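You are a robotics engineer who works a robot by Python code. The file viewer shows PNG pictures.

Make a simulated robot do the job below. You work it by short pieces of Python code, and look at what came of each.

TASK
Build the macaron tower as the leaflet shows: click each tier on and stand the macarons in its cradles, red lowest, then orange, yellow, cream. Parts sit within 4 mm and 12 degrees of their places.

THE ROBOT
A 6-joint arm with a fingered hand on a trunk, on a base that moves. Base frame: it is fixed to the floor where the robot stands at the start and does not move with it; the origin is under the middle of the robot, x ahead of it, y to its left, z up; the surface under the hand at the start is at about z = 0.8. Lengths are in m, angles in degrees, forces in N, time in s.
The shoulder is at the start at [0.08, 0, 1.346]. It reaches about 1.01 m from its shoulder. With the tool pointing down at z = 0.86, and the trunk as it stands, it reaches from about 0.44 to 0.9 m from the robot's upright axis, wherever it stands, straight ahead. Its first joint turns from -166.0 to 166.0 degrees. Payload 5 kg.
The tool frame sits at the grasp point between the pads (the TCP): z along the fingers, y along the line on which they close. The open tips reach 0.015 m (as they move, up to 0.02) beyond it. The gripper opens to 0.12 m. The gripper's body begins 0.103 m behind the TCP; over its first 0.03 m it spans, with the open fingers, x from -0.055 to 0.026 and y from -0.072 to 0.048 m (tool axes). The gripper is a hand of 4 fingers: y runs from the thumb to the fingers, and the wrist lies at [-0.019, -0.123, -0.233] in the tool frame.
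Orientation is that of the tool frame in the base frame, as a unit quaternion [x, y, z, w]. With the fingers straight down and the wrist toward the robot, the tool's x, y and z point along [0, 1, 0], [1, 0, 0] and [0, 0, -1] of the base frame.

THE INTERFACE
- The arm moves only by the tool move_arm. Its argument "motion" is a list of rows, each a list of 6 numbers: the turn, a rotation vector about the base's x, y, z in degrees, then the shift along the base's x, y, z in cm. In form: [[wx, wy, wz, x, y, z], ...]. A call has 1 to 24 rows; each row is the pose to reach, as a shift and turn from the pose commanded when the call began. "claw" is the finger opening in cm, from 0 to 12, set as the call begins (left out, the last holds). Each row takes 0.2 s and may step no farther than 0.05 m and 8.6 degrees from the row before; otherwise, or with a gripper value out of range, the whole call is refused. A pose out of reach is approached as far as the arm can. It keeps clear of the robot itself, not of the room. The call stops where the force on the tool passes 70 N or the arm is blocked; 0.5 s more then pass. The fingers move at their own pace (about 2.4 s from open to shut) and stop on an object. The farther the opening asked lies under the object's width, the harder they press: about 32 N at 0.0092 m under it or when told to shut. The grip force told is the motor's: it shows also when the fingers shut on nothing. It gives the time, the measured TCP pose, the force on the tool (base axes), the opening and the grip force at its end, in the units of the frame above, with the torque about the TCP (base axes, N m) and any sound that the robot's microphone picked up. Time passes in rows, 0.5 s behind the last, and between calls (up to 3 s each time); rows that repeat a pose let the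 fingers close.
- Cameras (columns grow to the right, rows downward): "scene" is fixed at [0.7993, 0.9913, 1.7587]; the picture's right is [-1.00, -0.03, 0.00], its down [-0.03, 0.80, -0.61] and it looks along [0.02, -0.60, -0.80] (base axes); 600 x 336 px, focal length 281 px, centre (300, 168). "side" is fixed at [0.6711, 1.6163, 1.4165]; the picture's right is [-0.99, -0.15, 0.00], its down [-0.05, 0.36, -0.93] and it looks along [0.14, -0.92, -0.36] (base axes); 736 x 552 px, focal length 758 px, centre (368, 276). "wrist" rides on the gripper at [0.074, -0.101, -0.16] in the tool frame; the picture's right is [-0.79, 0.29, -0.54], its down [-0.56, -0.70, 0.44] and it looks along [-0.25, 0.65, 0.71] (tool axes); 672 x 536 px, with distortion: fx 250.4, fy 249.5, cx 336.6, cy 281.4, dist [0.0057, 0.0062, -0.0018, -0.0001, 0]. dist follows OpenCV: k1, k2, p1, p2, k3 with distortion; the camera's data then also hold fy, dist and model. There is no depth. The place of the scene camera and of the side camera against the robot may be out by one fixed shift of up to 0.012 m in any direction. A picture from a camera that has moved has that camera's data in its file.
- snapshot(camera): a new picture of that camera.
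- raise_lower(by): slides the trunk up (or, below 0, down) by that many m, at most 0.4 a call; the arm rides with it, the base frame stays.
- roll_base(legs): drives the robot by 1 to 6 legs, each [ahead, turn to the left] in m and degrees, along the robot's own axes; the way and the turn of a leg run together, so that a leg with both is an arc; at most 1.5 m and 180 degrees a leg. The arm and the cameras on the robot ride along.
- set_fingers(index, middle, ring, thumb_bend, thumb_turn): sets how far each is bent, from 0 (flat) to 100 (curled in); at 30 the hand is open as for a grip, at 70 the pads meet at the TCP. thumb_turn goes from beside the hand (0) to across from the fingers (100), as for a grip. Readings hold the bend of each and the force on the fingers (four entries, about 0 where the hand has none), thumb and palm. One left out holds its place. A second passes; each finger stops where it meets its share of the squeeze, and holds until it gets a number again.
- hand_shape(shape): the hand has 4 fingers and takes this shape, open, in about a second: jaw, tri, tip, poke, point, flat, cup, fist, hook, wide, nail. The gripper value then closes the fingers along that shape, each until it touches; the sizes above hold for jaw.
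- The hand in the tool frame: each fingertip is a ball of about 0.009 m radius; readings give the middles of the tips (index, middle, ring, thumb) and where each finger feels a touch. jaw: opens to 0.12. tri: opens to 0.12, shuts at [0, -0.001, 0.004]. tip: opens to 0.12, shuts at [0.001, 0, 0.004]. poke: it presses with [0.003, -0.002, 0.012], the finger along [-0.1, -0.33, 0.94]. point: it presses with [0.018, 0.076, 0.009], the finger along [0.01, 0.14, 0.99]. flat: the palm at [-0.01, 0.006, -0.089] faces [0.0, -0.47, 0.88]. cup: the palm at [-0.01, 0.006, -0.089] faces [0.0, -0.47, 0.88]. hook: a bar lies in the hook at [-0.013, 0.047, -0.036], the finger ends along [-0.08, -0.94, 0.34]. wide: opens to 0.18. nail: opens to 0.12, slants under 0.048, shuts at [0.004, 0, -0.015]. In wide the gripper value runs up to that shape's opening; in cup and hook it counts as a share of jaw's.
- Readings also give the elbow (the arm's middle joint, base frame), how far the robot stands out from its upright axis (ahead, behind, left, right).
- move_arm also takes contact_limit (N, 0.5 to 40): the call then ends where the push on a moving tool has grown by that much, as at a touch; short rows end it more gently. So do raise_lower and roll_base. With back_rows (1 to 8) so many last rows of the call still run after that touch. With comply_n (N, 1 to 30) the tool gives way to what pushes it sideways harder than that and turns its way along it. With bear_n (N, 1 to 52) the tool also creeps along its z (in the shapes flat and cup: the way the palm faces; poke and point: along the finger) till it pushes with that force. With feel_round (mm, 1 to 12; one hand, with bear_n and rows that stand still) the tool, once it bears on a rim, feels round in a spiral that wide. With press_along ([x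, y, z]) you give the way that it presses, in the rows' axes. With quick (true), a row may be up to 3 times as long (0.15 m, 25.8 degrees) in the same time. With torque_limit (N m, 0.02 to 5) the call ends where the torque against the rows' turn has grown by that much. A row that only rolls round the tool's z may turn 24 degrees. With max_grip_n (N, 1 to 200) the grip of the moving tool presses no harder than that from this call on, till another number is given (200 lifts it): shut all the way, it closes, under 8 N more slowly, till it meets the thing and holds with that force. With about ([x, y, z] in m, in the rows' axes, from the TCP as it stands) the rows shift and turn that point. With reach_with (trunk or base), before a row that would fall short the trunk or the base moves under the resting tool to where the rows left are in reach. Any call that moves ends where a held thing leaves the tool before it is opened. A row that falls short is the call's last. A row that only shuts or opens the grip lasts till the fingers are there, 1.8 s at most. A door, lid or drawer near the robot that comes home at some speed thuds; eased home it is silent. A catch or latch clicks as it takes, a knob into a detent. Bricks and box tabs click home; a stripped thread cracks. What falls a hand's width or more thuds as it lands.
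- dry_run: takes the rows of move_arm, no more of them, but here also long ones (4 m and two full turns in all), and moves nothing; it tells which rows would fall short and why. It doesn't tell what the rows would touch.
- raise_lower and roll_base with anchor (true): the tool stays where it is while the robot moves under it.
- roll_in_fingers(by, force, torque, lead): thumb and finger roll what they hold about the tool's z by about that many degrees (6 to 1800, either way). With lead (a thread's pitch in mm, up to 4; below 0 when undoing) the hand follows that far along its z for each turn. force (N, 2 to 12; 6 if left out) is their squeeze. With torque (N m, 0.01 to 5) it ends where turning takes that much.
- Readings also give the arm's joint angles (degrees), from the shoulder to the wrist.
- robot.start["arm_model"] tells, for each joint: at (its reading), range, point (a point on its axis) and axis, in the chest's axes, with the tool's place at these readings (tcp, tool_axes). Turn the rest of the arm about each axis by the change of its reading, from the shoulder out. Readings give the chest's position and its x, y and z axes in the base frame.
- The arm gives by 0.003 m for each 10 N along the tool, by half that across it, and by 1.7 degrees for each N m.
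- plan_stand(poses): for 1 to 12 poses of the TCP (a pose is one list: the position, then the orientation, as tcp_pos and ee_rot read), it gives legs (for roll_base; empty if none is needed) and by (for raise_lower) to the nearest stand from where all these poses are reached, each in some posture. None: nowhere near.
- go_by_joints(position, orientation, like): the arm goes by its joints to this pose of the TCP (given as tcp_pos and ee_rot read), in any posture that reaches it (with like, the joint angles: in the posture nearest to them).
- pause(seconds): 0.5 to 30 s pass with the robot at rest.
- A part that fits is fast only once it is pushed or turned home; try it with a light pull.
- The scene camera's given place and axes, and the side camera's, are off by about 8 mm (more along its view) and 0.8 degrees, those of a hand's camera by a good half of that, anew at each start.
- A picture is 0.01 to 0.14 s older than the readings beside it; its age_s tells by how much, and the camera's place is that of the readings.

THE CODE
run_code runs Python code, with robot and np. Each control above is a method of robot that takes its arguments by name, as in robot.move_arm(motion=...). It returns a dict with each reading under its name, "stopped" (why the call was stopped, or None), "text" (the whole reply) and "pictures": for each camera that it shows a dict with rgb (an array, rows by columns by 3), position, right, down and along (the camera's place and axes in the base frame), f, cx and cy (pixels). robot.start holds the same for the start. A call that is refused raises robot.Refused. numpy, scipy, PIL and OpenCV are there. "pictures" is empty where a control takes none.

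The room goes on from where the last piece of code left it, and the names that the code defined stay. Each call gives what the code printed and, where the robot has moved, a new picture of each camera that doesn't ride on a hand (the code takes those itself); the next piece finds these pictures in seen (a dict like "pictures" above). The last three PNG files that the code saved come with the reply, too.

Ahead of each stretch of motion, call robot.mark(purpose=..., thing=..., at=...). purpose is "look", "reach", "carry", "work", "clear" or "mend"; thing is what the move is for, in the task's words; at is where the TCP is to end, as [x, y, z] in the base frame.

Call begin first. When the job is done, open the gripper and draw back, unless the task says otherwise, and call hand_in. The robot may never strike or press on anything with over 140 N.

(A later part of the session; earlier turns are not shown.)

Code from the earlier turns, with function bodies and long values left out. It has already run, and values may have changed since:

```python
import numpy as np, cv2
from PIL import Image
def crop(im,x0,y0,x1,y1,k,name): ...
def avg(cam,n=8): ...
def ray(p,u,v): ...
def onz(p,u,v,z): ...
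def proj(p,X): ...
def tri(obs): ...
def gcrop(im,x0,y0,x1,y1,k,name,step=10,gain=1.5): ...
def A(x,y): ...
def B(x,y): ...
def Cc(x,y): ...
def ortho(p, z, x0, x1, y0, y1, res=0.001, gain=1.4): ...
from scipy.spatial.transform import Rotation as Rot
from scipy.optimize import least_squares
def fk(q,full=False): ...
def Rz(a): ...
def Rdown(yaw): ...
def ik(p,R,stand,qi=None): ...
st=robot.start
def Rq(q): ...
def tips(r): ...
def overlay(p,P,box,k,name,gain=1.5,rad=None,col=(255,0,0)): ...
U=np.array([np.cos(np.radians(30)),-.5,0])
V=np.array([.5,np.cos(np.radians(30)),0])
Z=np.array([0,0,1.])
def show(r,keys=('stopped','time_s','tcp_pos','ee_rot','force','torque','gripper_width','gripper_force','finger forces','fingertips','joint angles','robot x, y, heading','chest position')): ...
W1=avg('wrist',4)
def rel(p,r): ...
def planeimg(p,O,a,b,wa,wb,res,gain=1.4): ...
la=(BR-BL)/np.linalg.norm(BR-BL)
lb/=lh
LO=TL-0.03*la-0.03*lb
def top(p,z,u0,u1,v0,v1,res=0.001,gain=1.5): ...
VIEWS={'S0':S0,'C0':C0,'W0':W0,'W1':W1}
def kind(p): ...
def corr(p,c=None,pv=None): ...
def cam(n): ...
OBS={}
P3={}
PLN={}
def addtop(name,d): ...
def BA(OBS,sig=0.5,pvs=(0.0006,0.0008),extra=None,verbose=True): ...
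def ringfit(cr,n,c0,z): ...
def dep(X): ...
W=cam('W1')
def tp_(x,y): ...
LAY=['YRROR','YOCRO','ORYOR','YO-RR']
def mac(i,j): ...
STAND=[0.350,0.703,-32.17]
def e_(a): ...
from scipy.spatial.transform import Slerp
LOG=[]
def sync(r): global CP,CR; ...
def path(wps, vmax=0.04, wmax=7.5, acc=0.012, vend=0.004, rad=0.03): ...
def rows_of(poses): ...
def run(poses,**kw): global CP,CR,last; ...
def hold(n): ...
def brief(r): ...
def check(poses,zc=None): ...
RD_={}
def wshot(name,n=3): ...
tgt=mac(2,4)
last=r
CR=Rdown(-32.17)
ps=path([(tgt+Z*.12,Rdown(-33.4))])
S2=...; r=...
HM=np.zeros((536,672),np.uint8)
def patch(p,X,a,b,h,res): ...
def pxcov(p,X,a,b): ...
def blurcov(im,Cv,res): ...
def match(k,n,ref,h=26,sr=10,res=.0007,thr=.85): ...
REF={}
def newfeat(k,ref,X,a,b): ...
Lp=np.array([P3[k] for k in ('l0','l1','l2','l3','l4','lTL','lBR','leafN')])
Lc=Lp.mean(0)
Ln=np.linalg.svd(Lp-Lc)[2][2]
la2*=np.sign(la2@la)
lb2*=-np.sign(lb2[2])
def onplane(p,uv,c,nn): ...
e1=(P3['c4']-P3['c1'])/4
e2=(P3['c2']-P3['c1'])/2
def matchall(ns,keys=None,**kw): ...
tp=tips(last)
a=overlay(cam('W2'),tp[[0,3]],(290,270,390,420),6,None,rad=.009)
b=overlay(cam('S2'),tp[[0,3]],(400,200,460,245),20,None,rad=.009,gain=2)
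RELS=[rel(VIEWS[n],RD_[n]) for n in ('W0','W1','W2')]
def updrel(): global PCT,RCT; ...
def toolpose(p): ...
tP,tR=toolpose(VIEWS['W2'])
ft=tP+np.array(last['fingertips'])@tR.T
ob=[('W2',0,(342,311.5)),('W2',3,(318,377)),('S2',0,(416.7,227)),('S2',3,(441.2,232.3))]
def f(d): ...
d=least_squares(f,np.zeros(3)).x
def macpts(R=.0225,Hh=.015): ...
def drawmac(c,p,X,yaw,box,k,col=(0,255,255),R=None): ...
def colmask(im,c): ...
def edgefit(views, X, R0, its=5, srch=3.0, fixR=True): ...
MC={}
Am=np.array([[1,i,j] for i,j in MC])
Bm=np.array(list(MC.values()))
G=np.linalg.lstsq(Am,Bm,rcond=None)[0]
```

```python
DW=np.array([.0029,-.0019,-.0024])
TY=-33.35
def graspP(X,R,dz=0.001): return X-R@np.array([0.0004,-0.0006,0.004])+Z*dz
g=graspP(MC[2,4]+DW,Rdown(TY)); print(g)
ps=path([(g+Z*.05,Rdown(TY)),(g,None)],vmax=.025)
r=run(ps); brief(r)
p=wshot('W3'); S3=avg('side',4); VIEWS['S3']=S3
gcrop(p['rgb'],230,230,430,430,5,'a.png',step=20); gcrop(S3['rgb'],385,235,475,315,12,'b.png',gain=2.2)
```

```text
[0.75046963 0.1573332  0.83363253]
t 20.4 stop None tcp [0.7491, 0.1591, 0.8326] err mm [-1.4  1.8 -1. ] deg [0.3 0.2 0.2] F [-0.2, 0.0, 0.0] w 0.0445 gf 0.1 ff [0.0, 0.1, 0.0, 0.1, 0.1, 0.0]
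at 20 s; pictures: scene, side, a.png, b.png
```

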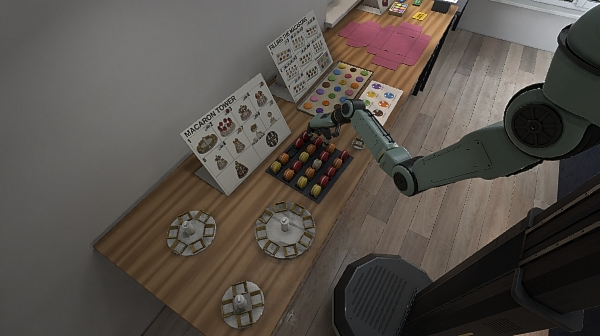

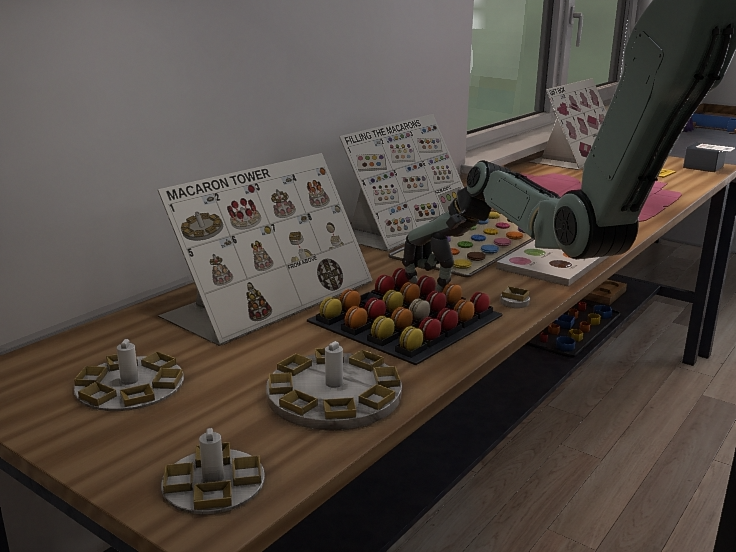

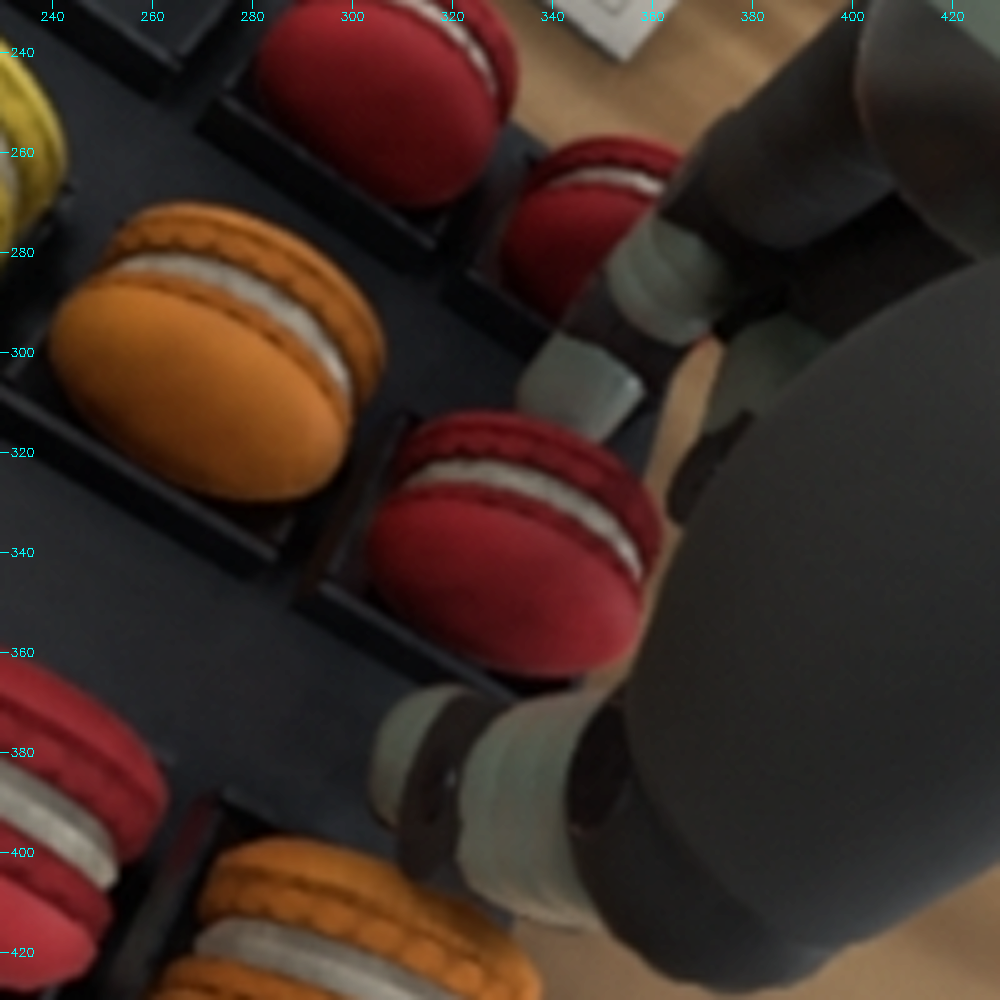

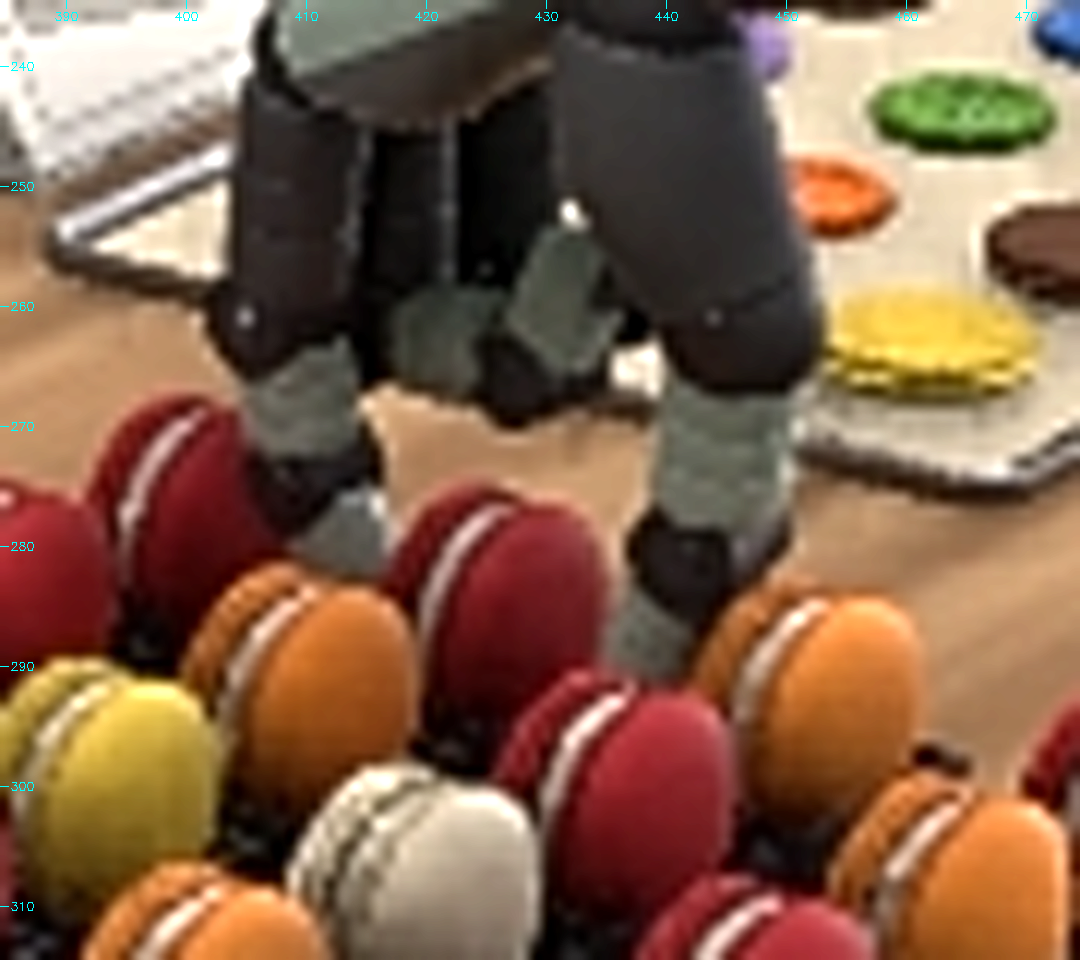

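```python
RELS.append(rel(p,last)); updrel()
tP,tR=toolpose(p); print(tP,(tP-CP)*1000,np.degrees(Rot.from_matrix(tR@CR.T).as_rotvec()))
r=run(hold(2),claw=0,max_grip_n=5); print(r['text']); brief(r)
p=wshot('W4'); tP,tR=toolpose(p); print(tP,(tP-CP)*1000)
gcrop(p['rgb'],230,230,430,430,5,'a.png',step=20)
```

```text
[0.74852294 0.15956551 0.8327361 ] [-1.94669915  2.23231029 -0.89642906] [0.23301313 0.0636778  0.22598801]
time_s: 22.3
tcp_pos: [0.7497, 0.1591, 0.8324]
ee_rot: [0.879, 0.476, 0.0, -0.001]
force: [2.9, -1.5, 0.7]
mean force: [0.72, -0.62, 0.58]
torque: [0.0, -0.04, -0.02]
gripper_width: 0.0212
gripper_force: 5.2
shape: tip
bend: [61.0, 98.0, 99.0, 62.0, 100.0]
finger forces: [6.5, 0.0, 0.0, 0.1, 4.0, 0.0]
fingertips: [[0.0006, 0.0195, 0.0046], [-0.0124, -0.0048, -0.0644], [-0.0329, -0.008, -0.0721], [0.0003, -0.0226, 0.0033]]
touch: [[0.0002, 0.0137, 0.0059], -, -, [0.0, -0.014, 0.0031]]
joint angles: [32.1, 18.1, 0.0, 74.6, 20.7, -61.6, -35.8]
elbow: [0.4878, 0.5138, 1.0874]
joints allow a turn about the tool's z of: [130.0, -60.0]
trunk travel left (down, up): [-0.745, 0.095]
robot x, y, heading: [0.3506, 0.7016, -32.0]
stands out: [0.682, 0.296, 0.338, 0.338]
chest position: [0.3486, 0.705, 1.4646]
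chest axes: [[0.847, -0.5316, -0.0002], [0.5316, 0.847, 0.0001], [0.0002, -0.0002, 1.0]]
t 22.3 stop None tcp [0.7497, 0.1591, 0.8324] err mm [-0.8  1.8 -1.2] deg [0.1 0.1 0.2] F [2.9, -1.5, 0.7] w 0.0212 gf 5.2 ff [6.5, 0.0, 0.0, 0.1, 4.0, 0.0]
    ['mean force: [0.72, -0.62, 0.58]', 'touch: [[0.0002, 0.0137, 0.0059], -, -, [0.0, -0.014, 0.0031]]']
[0.75031694 0.15908121 0.83369576] [-0.15269308  1.74801449  0.06323137]
at 22 s; pictures: scene, side, a.png
```

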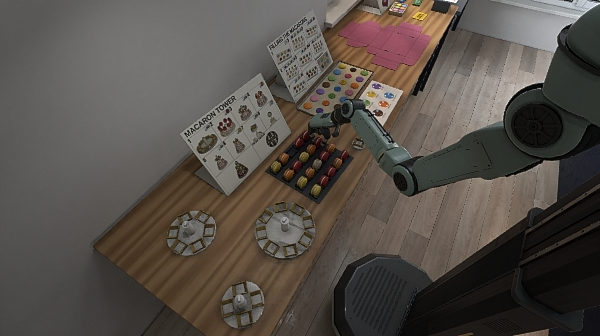

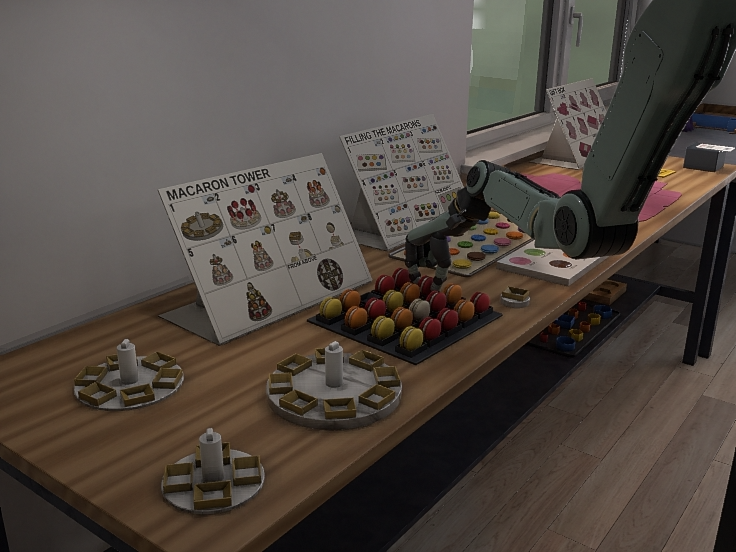

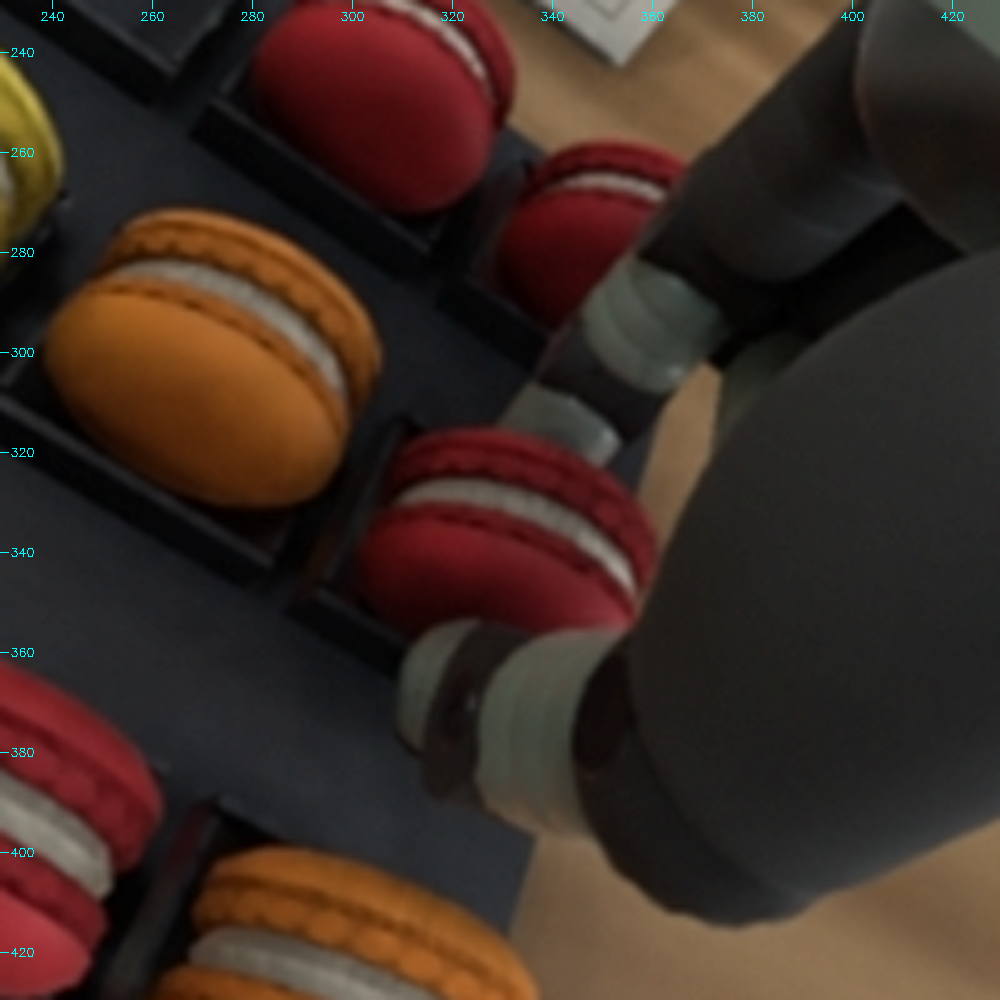

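```python
RELS.append(rel(p,last)); updrel()
TC=np.array([0.8664,0.5717,0])+DW*[1,1,0]
def seat(c,R_,phi,z): return c*[1,1,0]+R_*e_(phi)+Z*z
sp=seat(TC,.085,240.3,.8456)
robot.mark(purpose='carry',thing='red macaron 1 to its cradle on the base',at=[float(x) for x in sp])
ps=path([(CP+Z*.03-.0015*e_(TY),None,.005),(CP+Z*.085-.0015*e_(TY),None),(sp+Z*.075,Rdown(60.3))])
if check(ps):
    r=run(ps); print(r['text']); brief(r)
    p=wshot('W5'); RELS.append(rel(p,last)); updrel(); tP,tR=toolpose(p); print(tP,(tP-CP)*1000)
    VIEWS['S5']=avg('side',4);VIEWS['C5']=avg('scene',4)
    gcrop(p['rgb'],0,0,672,536,2,'a.png',step=40); gcrop(VIEWS['S5']['rgb'],280,200,460,400,5,'b.png',gain=2.)
```

```text
19 rows; bad [] qmin [   5.   12.    0.   77.   19. -110.  -84.] qmax [ 32.  18.   0.  98.  39. -63. -31.]
time_s: 26.5
tcp_pos: [0.8253, 0.4966, 0.9202]
ee_rot: [0.256, 0.967, 0.001, 0.0]
force: [-1.5, -0.5, -0.7]
torque: [0.0, -0.03, 0.03]
gripper_width: 0.0235
gripper_force: 5.1
shape: tip
bend: [62.0, 100.0, 100.0, 61.0, 100.0]
finger forces: [4.9, 0.0, 0.0, 0.0, 4.9, 0.0]
fingertips: [[0.0006, 0.0195, 0.0046], [-0.0105, -0.0039, -0.0672], [-0.0333, -0.0063, -0.0758], [0.0001, -0.0229, 0.0037]]
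touch: [[0.0009, 0.0131, 0.0045], -, -, [-0.0009, -0.0153, 0.003]]
joint angles: [5.7, 12.9, 0.0, 96.6, 39.4, -110.3, -84.3]
elbow: [0.5156, 0.5817, 1.0752]
joints allow a turn about the tool's z of: [170.0, -10.0]
trunk travel left (down, up): [-0.745, 0.095]
robot x, y, heading: [0.3505, 0.7016, -32.0]
stands out: [0.584, 0.296, 0.338, 0.338]
chest position: [0.3484, 0.7052, 1.4646]
chest axes: [[0.847, -0.5316, -0.0001], [0.5316, 0.847, 0.0], [0.0001, -0.0001, 1.0]]
t 26.5 stop None tcp [0.8253, 0.4966, 0.9202] err mm [-1.9  0.6 -0.4] deg [ 0.1 -0.   0. ] F [-1.5, -0.5, -0.7] w 0.0235 gf 5.1 ff [4.9, 0.0, 0.0, 0.0, 4.9, 0.0]
    ['touch: [[0.0009, 0.0131, 0.0045], -, -, [-0.0009, -0.0153, 0.003]]']
[0.82538133 0.49744628 0.91933491] [-1.80468191  1.47995774 -1.26509031]
at 27 s; pictures: scene, side, a.png, b.png
```

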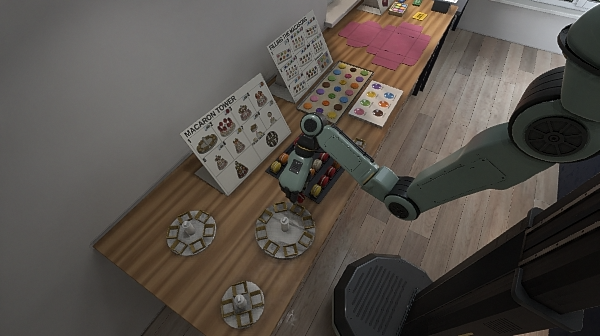

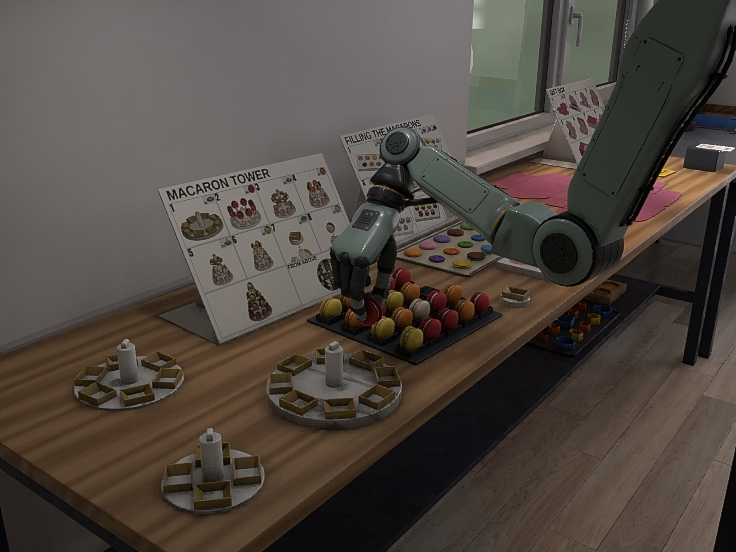

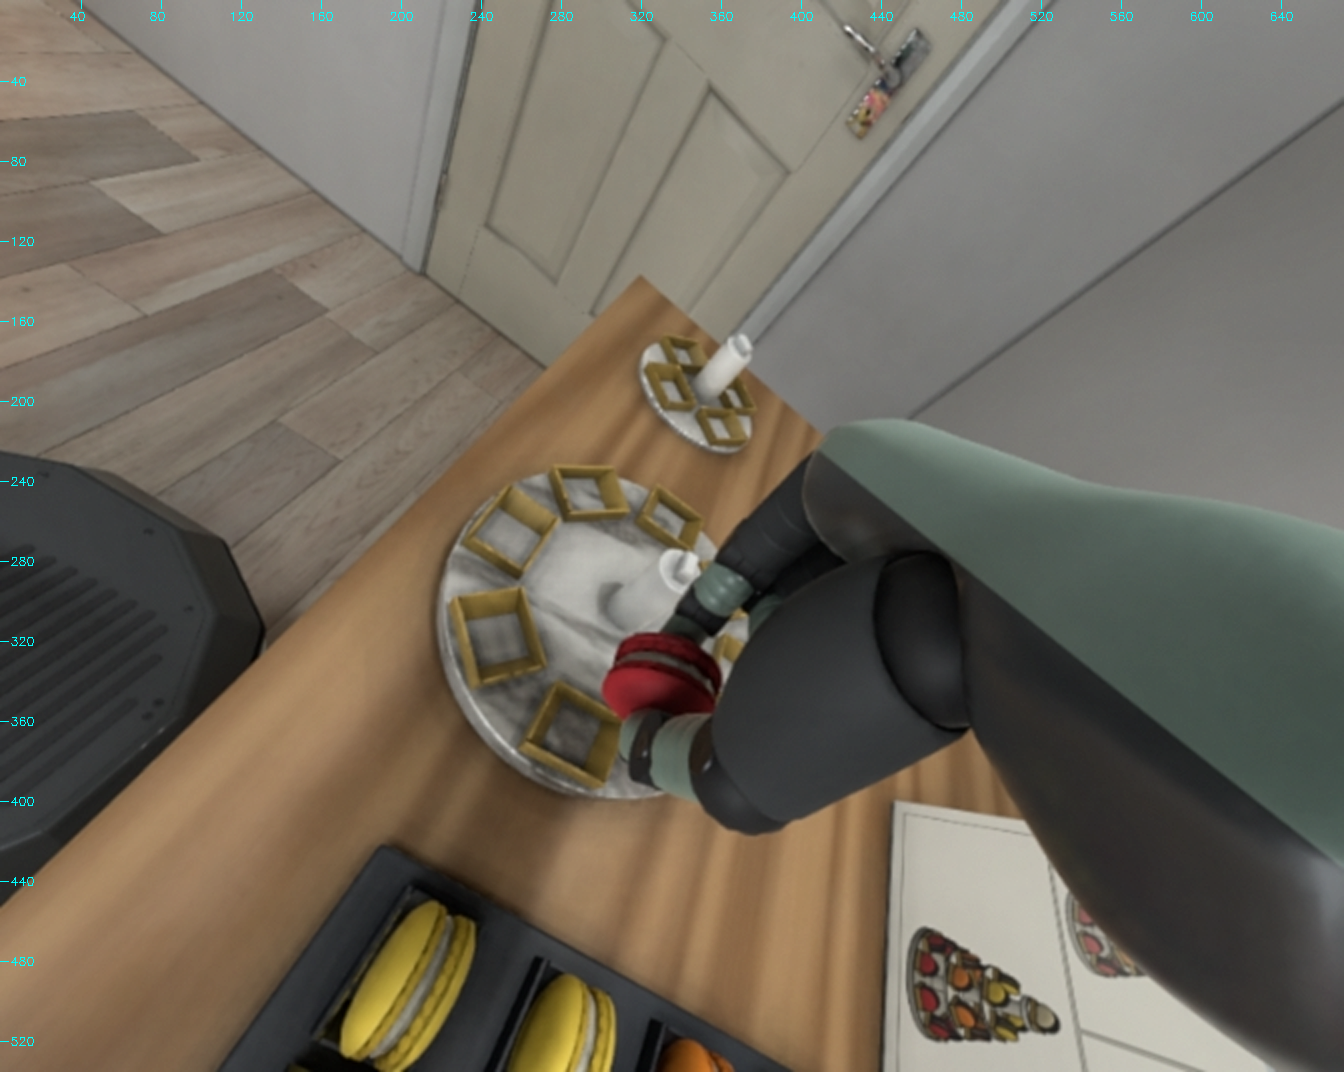

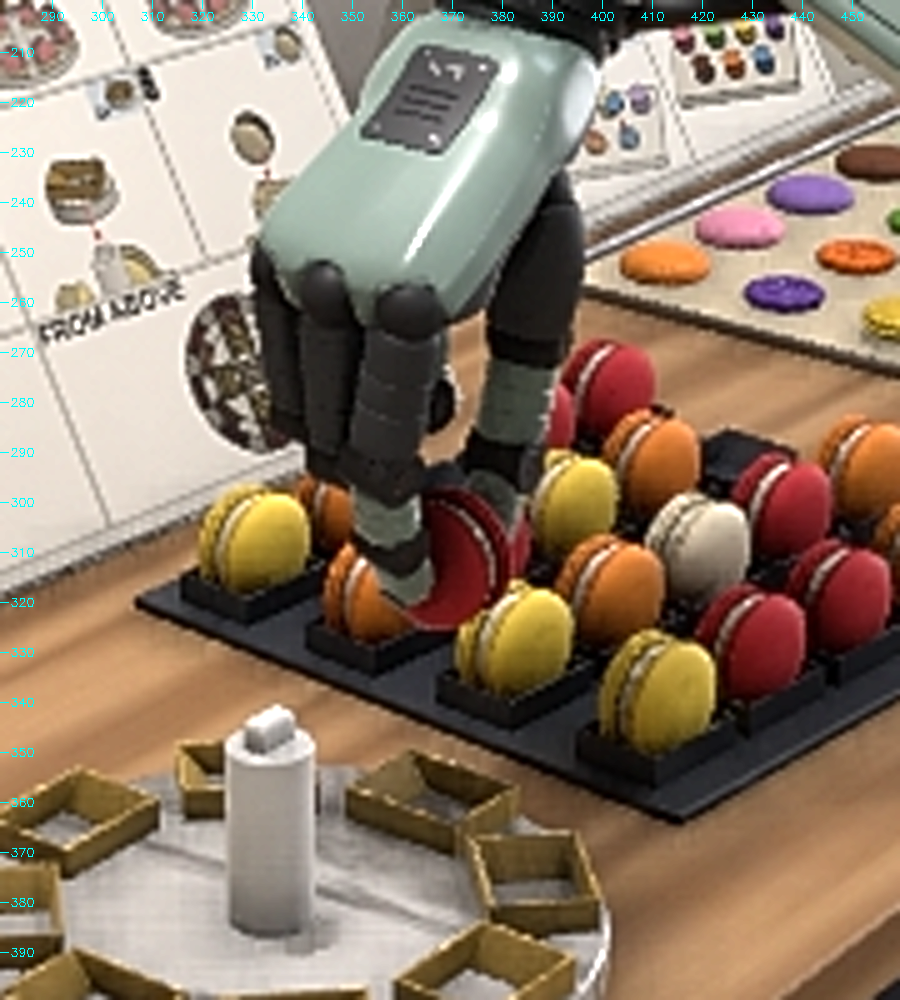

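```python
HM2=np.zeros((536,672),np.uint8)
cv2.fillPoly(HM2,[np.array([(672,250),(560,232),(470,203),(410,203),(350,275),(330,308),(300,315),(295,350),(305,385),(345,412),(385,425),(490,385),(590,510),(640,536),(672,536)])],255)
HM=HM2
def boxpts(m,k,n,R0=None):
    a=m['yaw']+360/n*k; Q=np.array([(m['R']+sx*m['W']/2,sy*m['L']/2,z) for z in (0,m['h']) for sx,sy in ((-1,-1),(1,-1),(1,1),(-1,1))])
    Q=Q@Rz(a).T
    if 'tx' in m: Q=Q@Rot.from_rotvec(np.radians([m['tx'],m['ty'],0])).as_matrix().T
    return Q+[m['x'],m['y'],m['z']]
def goldness(im):
    f=cv2.GaussianBlur(im.astype(np.float32),(0,0),.4); return f
def ringedges(p,m,srch,ks=None):
    im=goldness(p['rgb']); out=[]; H,Wd=im.shape[:2]; s=np.arange(-srch,srch+.01,.25)
    for k in (range(m['n']) if ks is None else ks):
        Q=boxpts(m,k,m['n']); uv=proj(p,Q)
        if ((Q-p['position'])@p['along']).min()<.05 or uv.min()<6 or uv[:,0].max()>Wd-6 or uv[:,1].max()>H-6: continue
        hi=cv2.convexHull(uv.astype(np.float32),returnPoints=False).ravel()
        for i,j in zip(hi,np.roll(hi,-1)):
            d=uv[j]-uv[i]; ln=np.linalg.norm(d)
            if ln<4: continue
            n=np.array([d[1],-d[0]])/ln; n*=np.sign(n@(uv[i]-uv.mean(0)))
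            for t in np.arange(1.5,ln-1.4,1.5)/ln:
                c=proj(p,Q[i]*(1-t)+Q[j]*t)
                if 'dist' in p and HM[int(c[1]),int(c[0])]: continue
                g=(c+np.r_[s[0]-1,s,s[-1]+1][:,None]*n).astype(np.float32); v=cv2.remap(im,g[None,:,0],g[None,:,1],cv2.INTER_LINEAR)[0]
                gr=np.gradient(v[1:-1,2]); q=gr.argmax()
                if q in (0,len(s)-1) or gr[q]<2: continue
                vo=v[1:-1][min(q+6,len(s)-1)]; vi=v[1:-1][max(q-6,0)]
                if vo[2]<.72*vo[0] or vi[2]>.72*vi[0] or vi[1]<.68*vi[0]: continue
                dq=(gr[q-1]-gr[q+1])/(2*(gr[q-1]-2*gr[q]+gr[q+1])-1e-9)
                out.append((k,i,j,t,*n,*(c+n*(s[q]+dq*.25))))
    return np.array(out).reshape(-1,8)
def eres(p,m,E):
    if len(E)==0: return np.zeros(0)
    Q=np.array([boxpts(m,k,m['n']) for k in range(m['n'])]); k,i,j=E[:,:3].astype(int).T; t=E[:,3:4]
    return ((proj(p,Q[k,i]*(1-t)+Q[k,j]*t)-E[:,6:8])*E[:,4:6]).sum(1)
def ringfit2(views,m,free=('x','y','z','yaw'),srch=(4,3,2.5,2.5),pr=None):
    m=dict(m); m0=dict(m); sc=np.array([1. if k in('yaw','tx','ty') else .001 for k in free])
    for s in srch:
        E=[ringedges(p,m,s) for p in views]
        def f(x):
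            mm={**m,**dict(zip(free,x*sc))}
            return np.concatenate([eres(p,mm,e) for p,e in zip(views,E)]+[(x-np.array([m0[k] for k in free])/sc)*.1])
        r=least_squares(f,np.array([m[k] for k in free])/sc,loss='cauchy',f_scale=.4); m.update(zip(free,r.x*sc))
    print({k:round(float(m[k]),4) for k in free},[len(e) for e in E],[round(float(np.median(abs(eres(p,m,e)))),2) if len(e) else None for p,e in zip(views,E)])
    return m
def drawring(p,m,box,k,name=None,gain=1.5,c=None):
    if c is None: c=gcrop(p['rgb'],*box,k,None,step=20,gain=gain)
    for kk in range(m['n']):
        uv=((proj(p,boxpts(m,kk,m['n']))-box[:2]+.5)*k*16).astype(np.int32)
        cv2.polylines(c,[uv[4:]],True,(255,0,255),1,cv2.LINE_AA,4); cv2.polylines(c,[cv2.convexHull(uv)],True,(0,255,255),1,cv2.LINE_AA,4)
    if name: Image.fromarray(c).save(name)
    return c
OBS['tNL']['W5']=np.array([385/2-.5,845/2-.5]); OBS['leafN']['W5']=np.array([895/2-.5,801/2-.5])
OBS['basepost']['W5']=np.array([679/2-.5,568/2-.5]); OBS['t3post']['W5']=np.array([738/2-.5,349/2-.5])
BA(OBS,sig=.3,verbose=False)
for it in range(2):
    matchall(['W3','W5']); BA(OBS,sig=0.3,verbose=it==1)
M1=dict(n=8,x=P3['basepost'][0],y=P3['basepost'][1],z=P3['basepost'][2]-.062,yaw=15.3,R=.085,W=.036,L=.046,h=.012)
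M1=ringfit2([cam('W5'),cam('S0'),cam('C0')],M1,free=('x','y','z','yaw','R','W','L','h'),srch=(5,4,3,2.5,2.5))
drawring(cam('W5'),M1,(210,220,380,410),6,'a.png');drawring(cam('S0'),M1,(255,335,410,435),8,'b.png')
print(P3['basepost'])
```

```text
C0 46 med 0.10 max 0.57 
S0 47 med 0.06 max 0.41 
W0 28 med 0.05 max 0.21 [-0.05 -0.05  0.06 -0.02 -0.01 -0.01]
W1 42 med 0.05 max 0.30 [-0.05  0.16 -0.56  0.03 -0.01  0.03]
W2 24 med 0.05 max 0.18 [-0.33  0.14  0.39 -0.02  0.02 -0.  ]
W3 8 med 0.09 max 0.16 [ 0.45 -0.4  -0.06  0.   -0.   -0.  ]
W5 5 med 0.26 max 0.31 [-0.01  0.12  0.16  0.01  0.   -0.01]
S [ 1.9 -2.1 -5.2] [-0.15  0.5   0.04] sd [3.4 4.3 2.9] [0.1  0.13 0.1 ]
C [ 1.   5.4 -5.5] [-0.6  -0.12  0.08] sd [3.4 4.4 3.5] [0.19 0.17 0.13]
W [ 2.7 -4.4  5.5] [-0.13  0.18 -0.39] sd [2.1 1.8 2.7] [0.1  0.08 0.08]
{'x': 0.8691, 'y': 0.5694, 'z': 0.8206, 'yaw': 15.8312, 'R': 0.0861, 'W': 0.0372, 'L': 0.0456, 'h': 0.0115} [184, 253, 114] [0.3, 0.28, 0.33]
[0.86821145 0.57098254 0.88318086]
at 27 s; pictures: a.png, b.png
```

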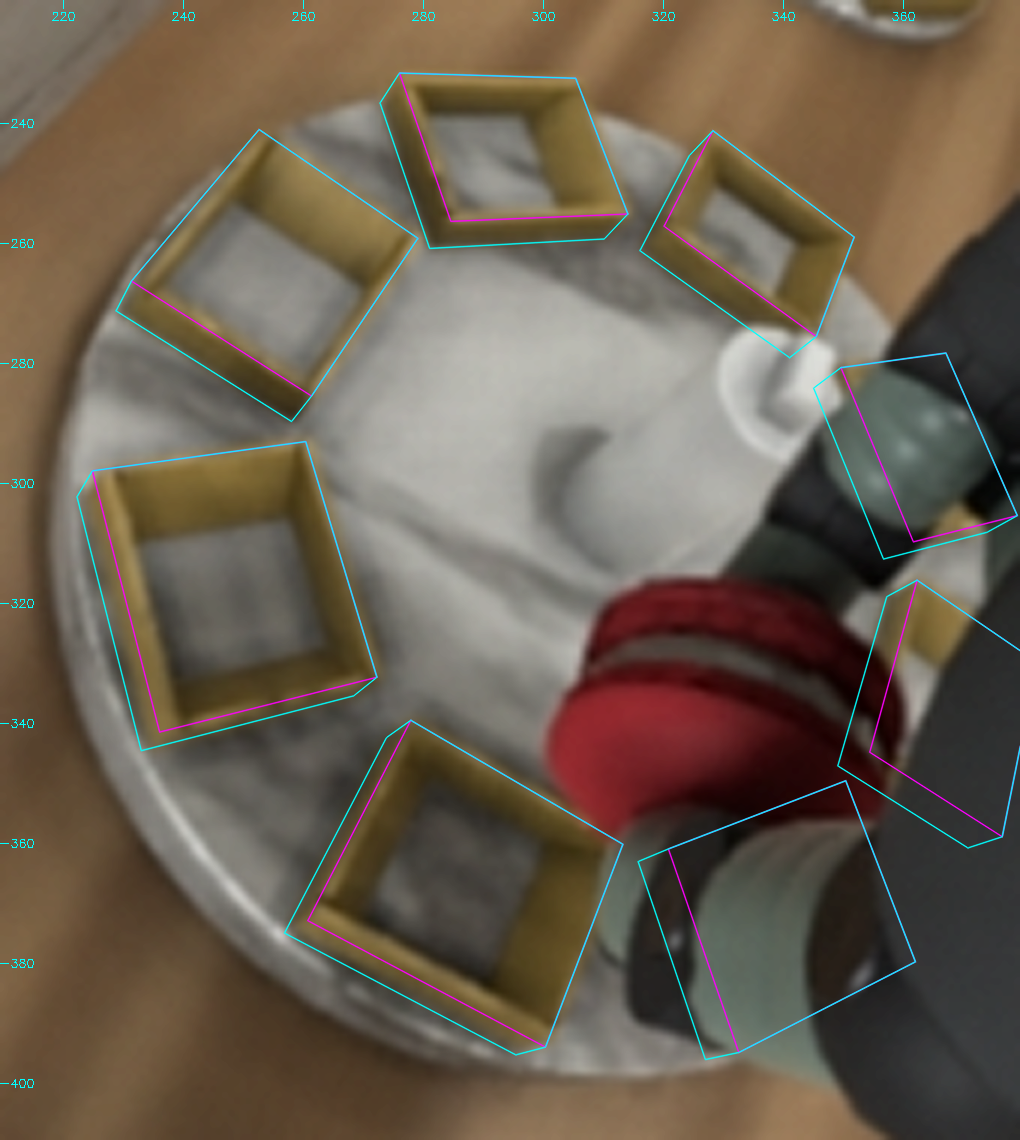

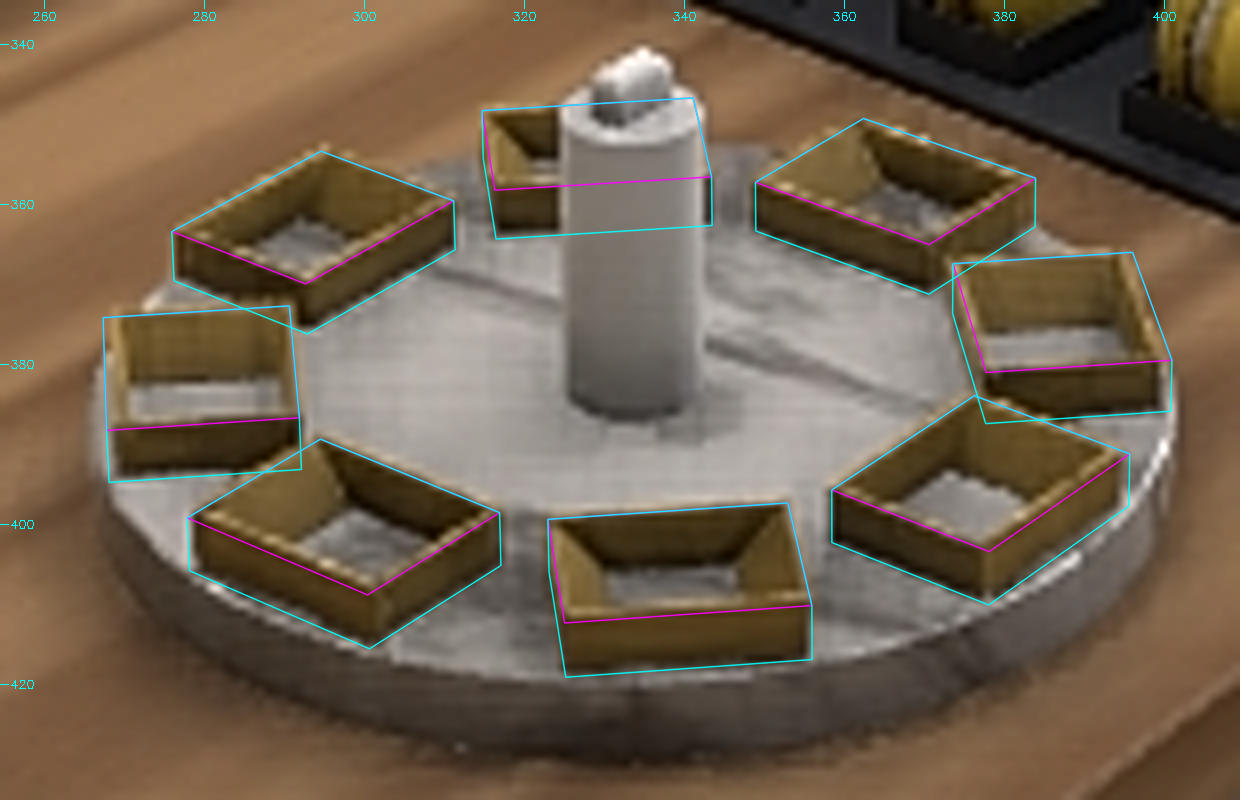

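```python
def cradle_obs(m,tag,names,minn=12):
    for n in names:
        p=cam(n); E=ringedges(p,m,2.5)
        if len(E)==0: continue
        r=eres(p,m,E); ks=[k for k in range(m['n']) if (E[:,0]==k).sum()>=minn and np.linalg.eigvalsh(E[E[:,0]==k,4:6].T@E[E[:,0]==k,4:6])[0]>2.5]
        if not ks: continue
        sel=np.isin(E[:,0],ks); E=E[sel]; r=r[sel]; Am=np.zeros((len(E),2*len(ks)+1)); Am[:,-1]=1
        for a,k in enumerate(ks): Am[E[:,0]==k,2*a:2*a+2]=E[E[:,0]==k,4:6]
        x=least_squares(lambda x:np.r_[Am@x+r,x[-1]],np.zeros(Am.shape[1]),loss='cauchy',f_scale=.3).x
        for a,k in enumerate(ks):
            X=boxpts(m,k,m['n']).mean(0); key='%s%d'%(tag,k); OBS.setdefault(key,{})[n]=proj(p,X)+x[2*a:2*a+2]; P3.setdefault(key,X)
M3=dict(M1,n=4,x=P3['t3post'][0],y=P3['t3post'][1],z=P3['t3post'][2]-.062,yaw=18.5,R=.044)
M2=dict(M1,n=6,x=P3['t2post'][0],y=P3['t2post'][1],z=P3['t2post'][2]-.062,yaw=4.8,R=.064)
for it in range(2):
    M3=ringfit2([cam('W5'),cam('S0'),cam('C0')],M3,free=('x','y','z','yaw','R'))
    M2=ringfit2([cam('S0'),cam('C0')],M2,free=('x','y','z','yaw','R'))
    cradle_obs(M1,'b',['W5','S0','C0']); cradle_obs(M3,'t3_',['W5','S0','C0']); cradle_obs(M2,'t2_',['S0','C0'])
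    BA(OBS,sig=.3,verbose=it==1)
    M1=ringfit2([cam('W5'),cam('S0'),cam('C0')],M1,free=('x','y','z','yaw','R','W','L','h'),srch=(3,2.5))
for v in ('W5','S0','C0'): ringfit2([cam(v)],M1,free=('x','y','yaw'),srch=(3,2.5))
for (i,j) in list(MC):
    MC[i,j]=edgefit([cam('W1'),cam('W2'),cam('S0')],MC[i,j],Rz(-33.4))[0]
Am=np.array([[1,i,j] for i,j in MC]); Bm=np.array(list(MC.values())); G=np.linalg.lstsq(Am,Bm,rcond=None)[0]; print(G.round(4))
tP,tR=toolpose(VIEWS['W5']); print(tP)
X,g_,e=edgefit([cam('W5'),cam('S5')],tP+tR@[0,-.001,.004],Rz(60.3)); print('held',X,g_,e,tR.T@(X-tP))
a=gcrop(VIEWS['W5']['rgb'],280,290,390,400,7,None); drawmac(a,cam('W5'),X,60.3,np.array([280,290]),7)
b=gcrop(VIEWS['S5']['rgb'],340,283,395,338,14,None,gain=2.2); drawmac(b,cam('S5'),X,60.3,np.array([340,283]),14)
Image.fromarray(np.hstack([a,b])).save('a.png')
tP3,tR3=toolpose(VIEWS['W3']); print('mac in tool before closing',tR3.T@(MC[2,4]-tP3))
print(P3['basepost'],P3['t2post'],P3['t3post'],P3['tNL'])
```

```text
{'x': 0.9863, 'y': 0.8207, 'z': 0.8093, 'yaw': 18.4025, 'R': 0.0445} [85, 163, 73] [0.28, 0.36, 0.42]
{'x': 1.2058, 'y': 0.5902, 'z': 0.8107, 'yaw': 5.1018, 'R': 0.0641} [178, 82] [0.19, 0.16]
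{'x': 0.869, 'y': 0.569, 'z': 0.8205, 'yaw': 15.8253, 'R': 0.086, 'W': 0.0369, 'L': 0.0453, 'h': 0.0117} [183, 248, 112] [0.27, 0.25, 0.21]
{'x': 0.9862, 'y': 0.8201, 'z': 0.8092, 'yaw': 18.3958, 'R': 0.0444} [90, 167, 73] [0.3, 0.33, 0.31]
{'x': 1.2058, 'y': 0.5897, 'z': 0.8106, 'yaw': 5.1209, 'R': 0.0641} [179, 82] [0.18, 0.14]
C0 58 med 0.09 max 0.60 
S0 59 med 0.06 max 0.72 
W0 28 med 0.06 max 0.20 [-0.05 -0.07 -0.03 -0.02 -0.01 -0.01]
W1 42 med 0.05 max 0.31 [-0.06  0.09 -0.51  0.03 -0.01  0.02]
W2 24 med 0.04 max 0.18 [-0.35  0.15  0.44 -0.02  0.02 -0.  ]
W3 8 med 0.08 max 0.16 [ 0.47 -0.33 -0.03  0.   -0.   -0.  ]
W5 12 med 0.12 max 0.37 [-0.    0.13  0.11  0.01  0.01 -0.  ]
S [ 1.8 -2.8 -5.5] [-0.18  0.52  0.05] sd [3.  4.2 2.9] [0.09 0.12 0.1 ]
C [-0.2  3.3 -3.9] [-0.67 -0.06  0.01] sd [3.1 4.  3.4] [0.17 0.16 0.12]
W [ 3.1 -3.9  5.7] [-0.12  0.12 -0.39] sd [2.1 1.8 2.7] [0.1  0.08 0.08]
{'x': 0.8691, 'y': 0.5691, 'z': 0.8203, 'yaw': 15.8554, 'R': 0.086, 'W': 0.0368, 'L': 0.0452, 'h': 0.0118} [183, 247, 113] [0.29, 0.24, 0.2]
{'x': 0.8691, 'y': 0.569, 'yaw': 15.8518} [180] [0.27]
{'x': 0.869, 'y': 0.5691, 'yaw': 15.7069} [246] [0.22]
{'x': 0.869, 'y': 0.5697, 'yaw': 15.8122} [108] [0.16]
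[[ 7.582e-01  4.108e-01  8.321e-01]
 [ 5.530e-02 -3.630e-02 -2.000e-04]
 [-2.970e-02 -4.500e-02  1.000e-04]]
[0.82538133 0.49744628 0.91933491]
held [0.82580042 0.49448632 0.91721066] 0.0010088515795367448 0.6273090333463334 [-0.00182728 -0.00236697  0.00212318]
mac in tool before closing [-3.67950209e-04  2.06170298e-03 -2.04777110e-05]
[0.86817516 0.57049162 0.88314913] [1.20316018 0.59201037 0.87422453] [0.98504524 0.81944912 0.87061867] [0.74826081 0.4559086  0.80470128]
at 27 s; pictures: a.png
```

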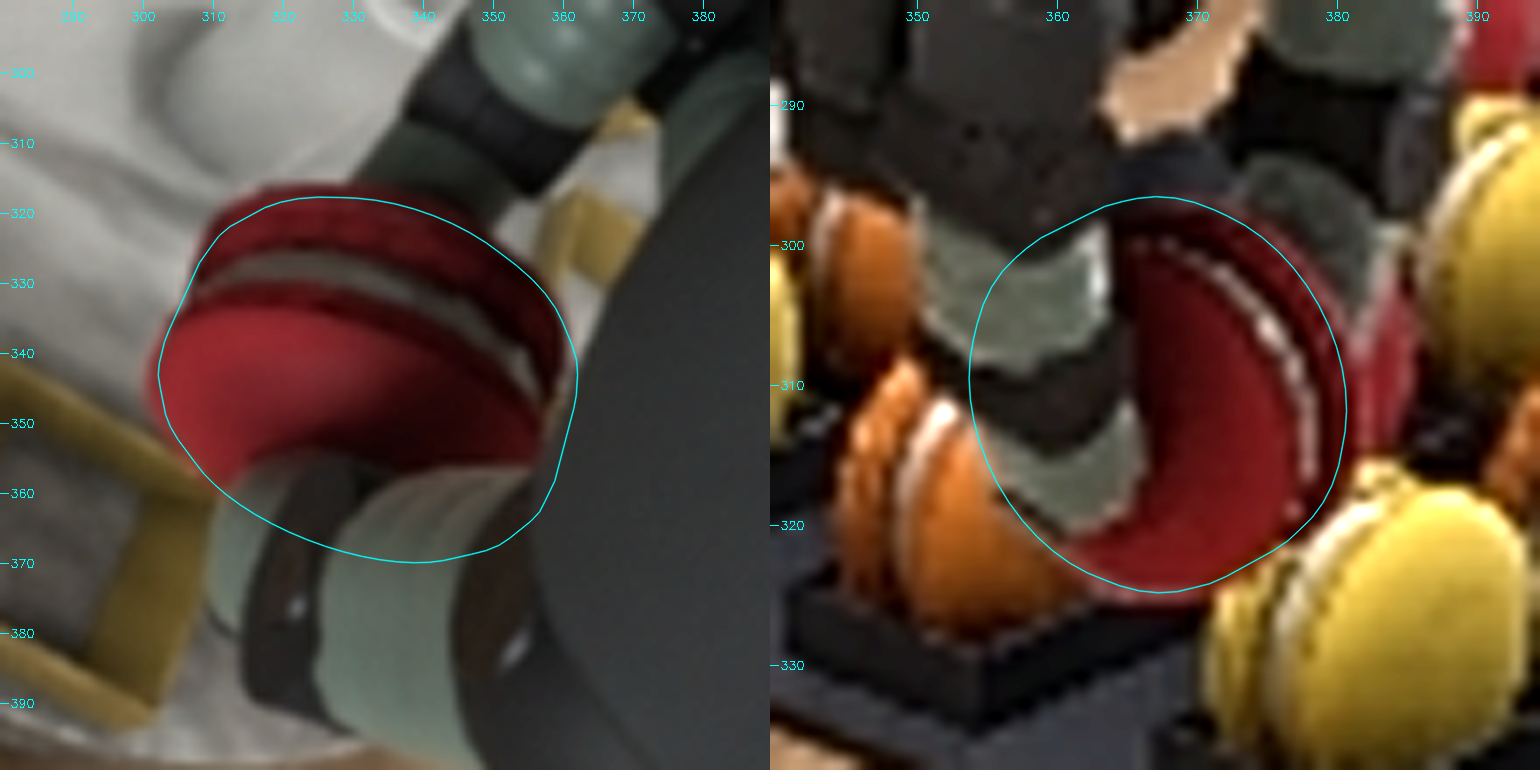

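```python
CP=CP+np.array([-.0017,.0014,-.0008])
PH=15.8
TC=np.array([M1['x'],M1['y'],0])
R_=Rdown(PH+45); sp=seat(TC,.086,PH+225,.8448)+.001*e_(PH+45); print(sp)
r=run(path([(sp+Z*.04,R_),(sp+Z*.008,None)],vmax=.025)); brief(r)
p=wshot('W6'); RELS.append(rel(p,last)); updrel(); print((toolpose(p)[0]-CP)*1000)
a=gcrop(p['rgb'],270,280,390,400,6,None)
r=run([(sp+Z*z,R_) for z in (.005,.002,0,-.002,-.004)],contact_limit=2.5); brief(r); print(r['text'])
p=wshot('W7'); RELS.append(rel(p,last)); updrel(); print(toolpose(p)[0])
b=gcrop(p['rgb'],270,280,390,400,6,None); Image.fromarray(np.hstack([a,b])).save('a.png')
gcrop(avg('side',3)['rgb'],320,300,420,400,9,'b.png',gain=2)
```

```text
[0.82766807 0.49488611 0.8448    ]
t 28.1 stop None tcp [0.8283, 0.4925, 0.8533] err mm [ 0.6 -2.4  0.5] deg [ 0.1 -0.1  0.1] F [-0.2, 0.3, 0.6] w 0.0235 gf 5.4 ff [5.0, 0.0, 0.0, 0.0, 4.9, 0.1]
    ['touch: [[0.001, 0.0129, 0.0052], -, -, [-0.0004, -0.0144, 0.0033]]']
[ 0.03343539 -0.23299898 -0.45764537]
t 29.6 stop stopped in row 5: the force on the tool changed by as much as was asked; the commanded pose now lies on the row's line, as far along as the tool got tcp [0.8282, 0.4929, 0.8447] err mm [0. 0. 0.] deg [0. 0. 0.] F [0.2, 0.2, 0.3] w 0.0248 gf 5.3 ff [5.3, 0.0, 0.1, 0.0, 5.1, 0.1]
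    ['touch: [[0.0011, 0.0131, 0.0047], -, -, [0.0006, -0.0152, 0.0031]]', "stopped in row 5: the force on the tool changed by as much as was asked; the commanded pose now lies on the row's line, as far along as the tool got"]
time_s: 29.6
tcp_pos: [0.8282, 0.4929, 0.8447]
ee_rot: [0.251, 0.968, 0.001, 0.0]
force: [0.2, 0.2, 0.3]
torque: [0.04, -0.01, -0.05]
gripper_width: 0.0248
gripper_force: 5.3
shape: tip
bend: [62.0, 100.0, 100.0, 61.0, 100.0]
finger forces: [5.3, 0.0, 0.1, 0.0, 5.1, 0.1]
fingertips: [[0.0006, 0.0195, 0.0046], [-0.0105, -0.0039, -0.0672], [-0.0333, -0.0063, -0.0758], [0.0001, -0.0229, 0.0037]]
touch: [[0.0011, 0.0131, 0.0047], -, -, [0.0006, -0.0152, 0.0031]]
joint angles: [5.7, 12.3, 0.0, 84.6, 37.3, -100.9, -92.8]
elbow: [0.5139, 0.5846, 1.0759]
joints allow a turn about the tool's z of: [190.0, -30.0]
trunk travel left (down, up): [-0.744, 0.096]
robot x, y, heading: [0.3505, 0.7016, -32.0]
stands out: [0.585, 0.296, 0.338, 0.338]
chest position: [0.3482, 0.7053, 1.4646]
chest axes: [[0.847, -0.5316, 0.0001], [0.5316, 0.847, 0.0], [-0.0001, 0.0, 1.0]]
stopped in row 5: the force on the tool changed by as much as was asked; the commanded pose now lies on the row's line, as far along as the tool got
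[0.82826457 0.49431362 0.844633  ]
at 30 s; pictures: scene, side, a.png, b.png
```

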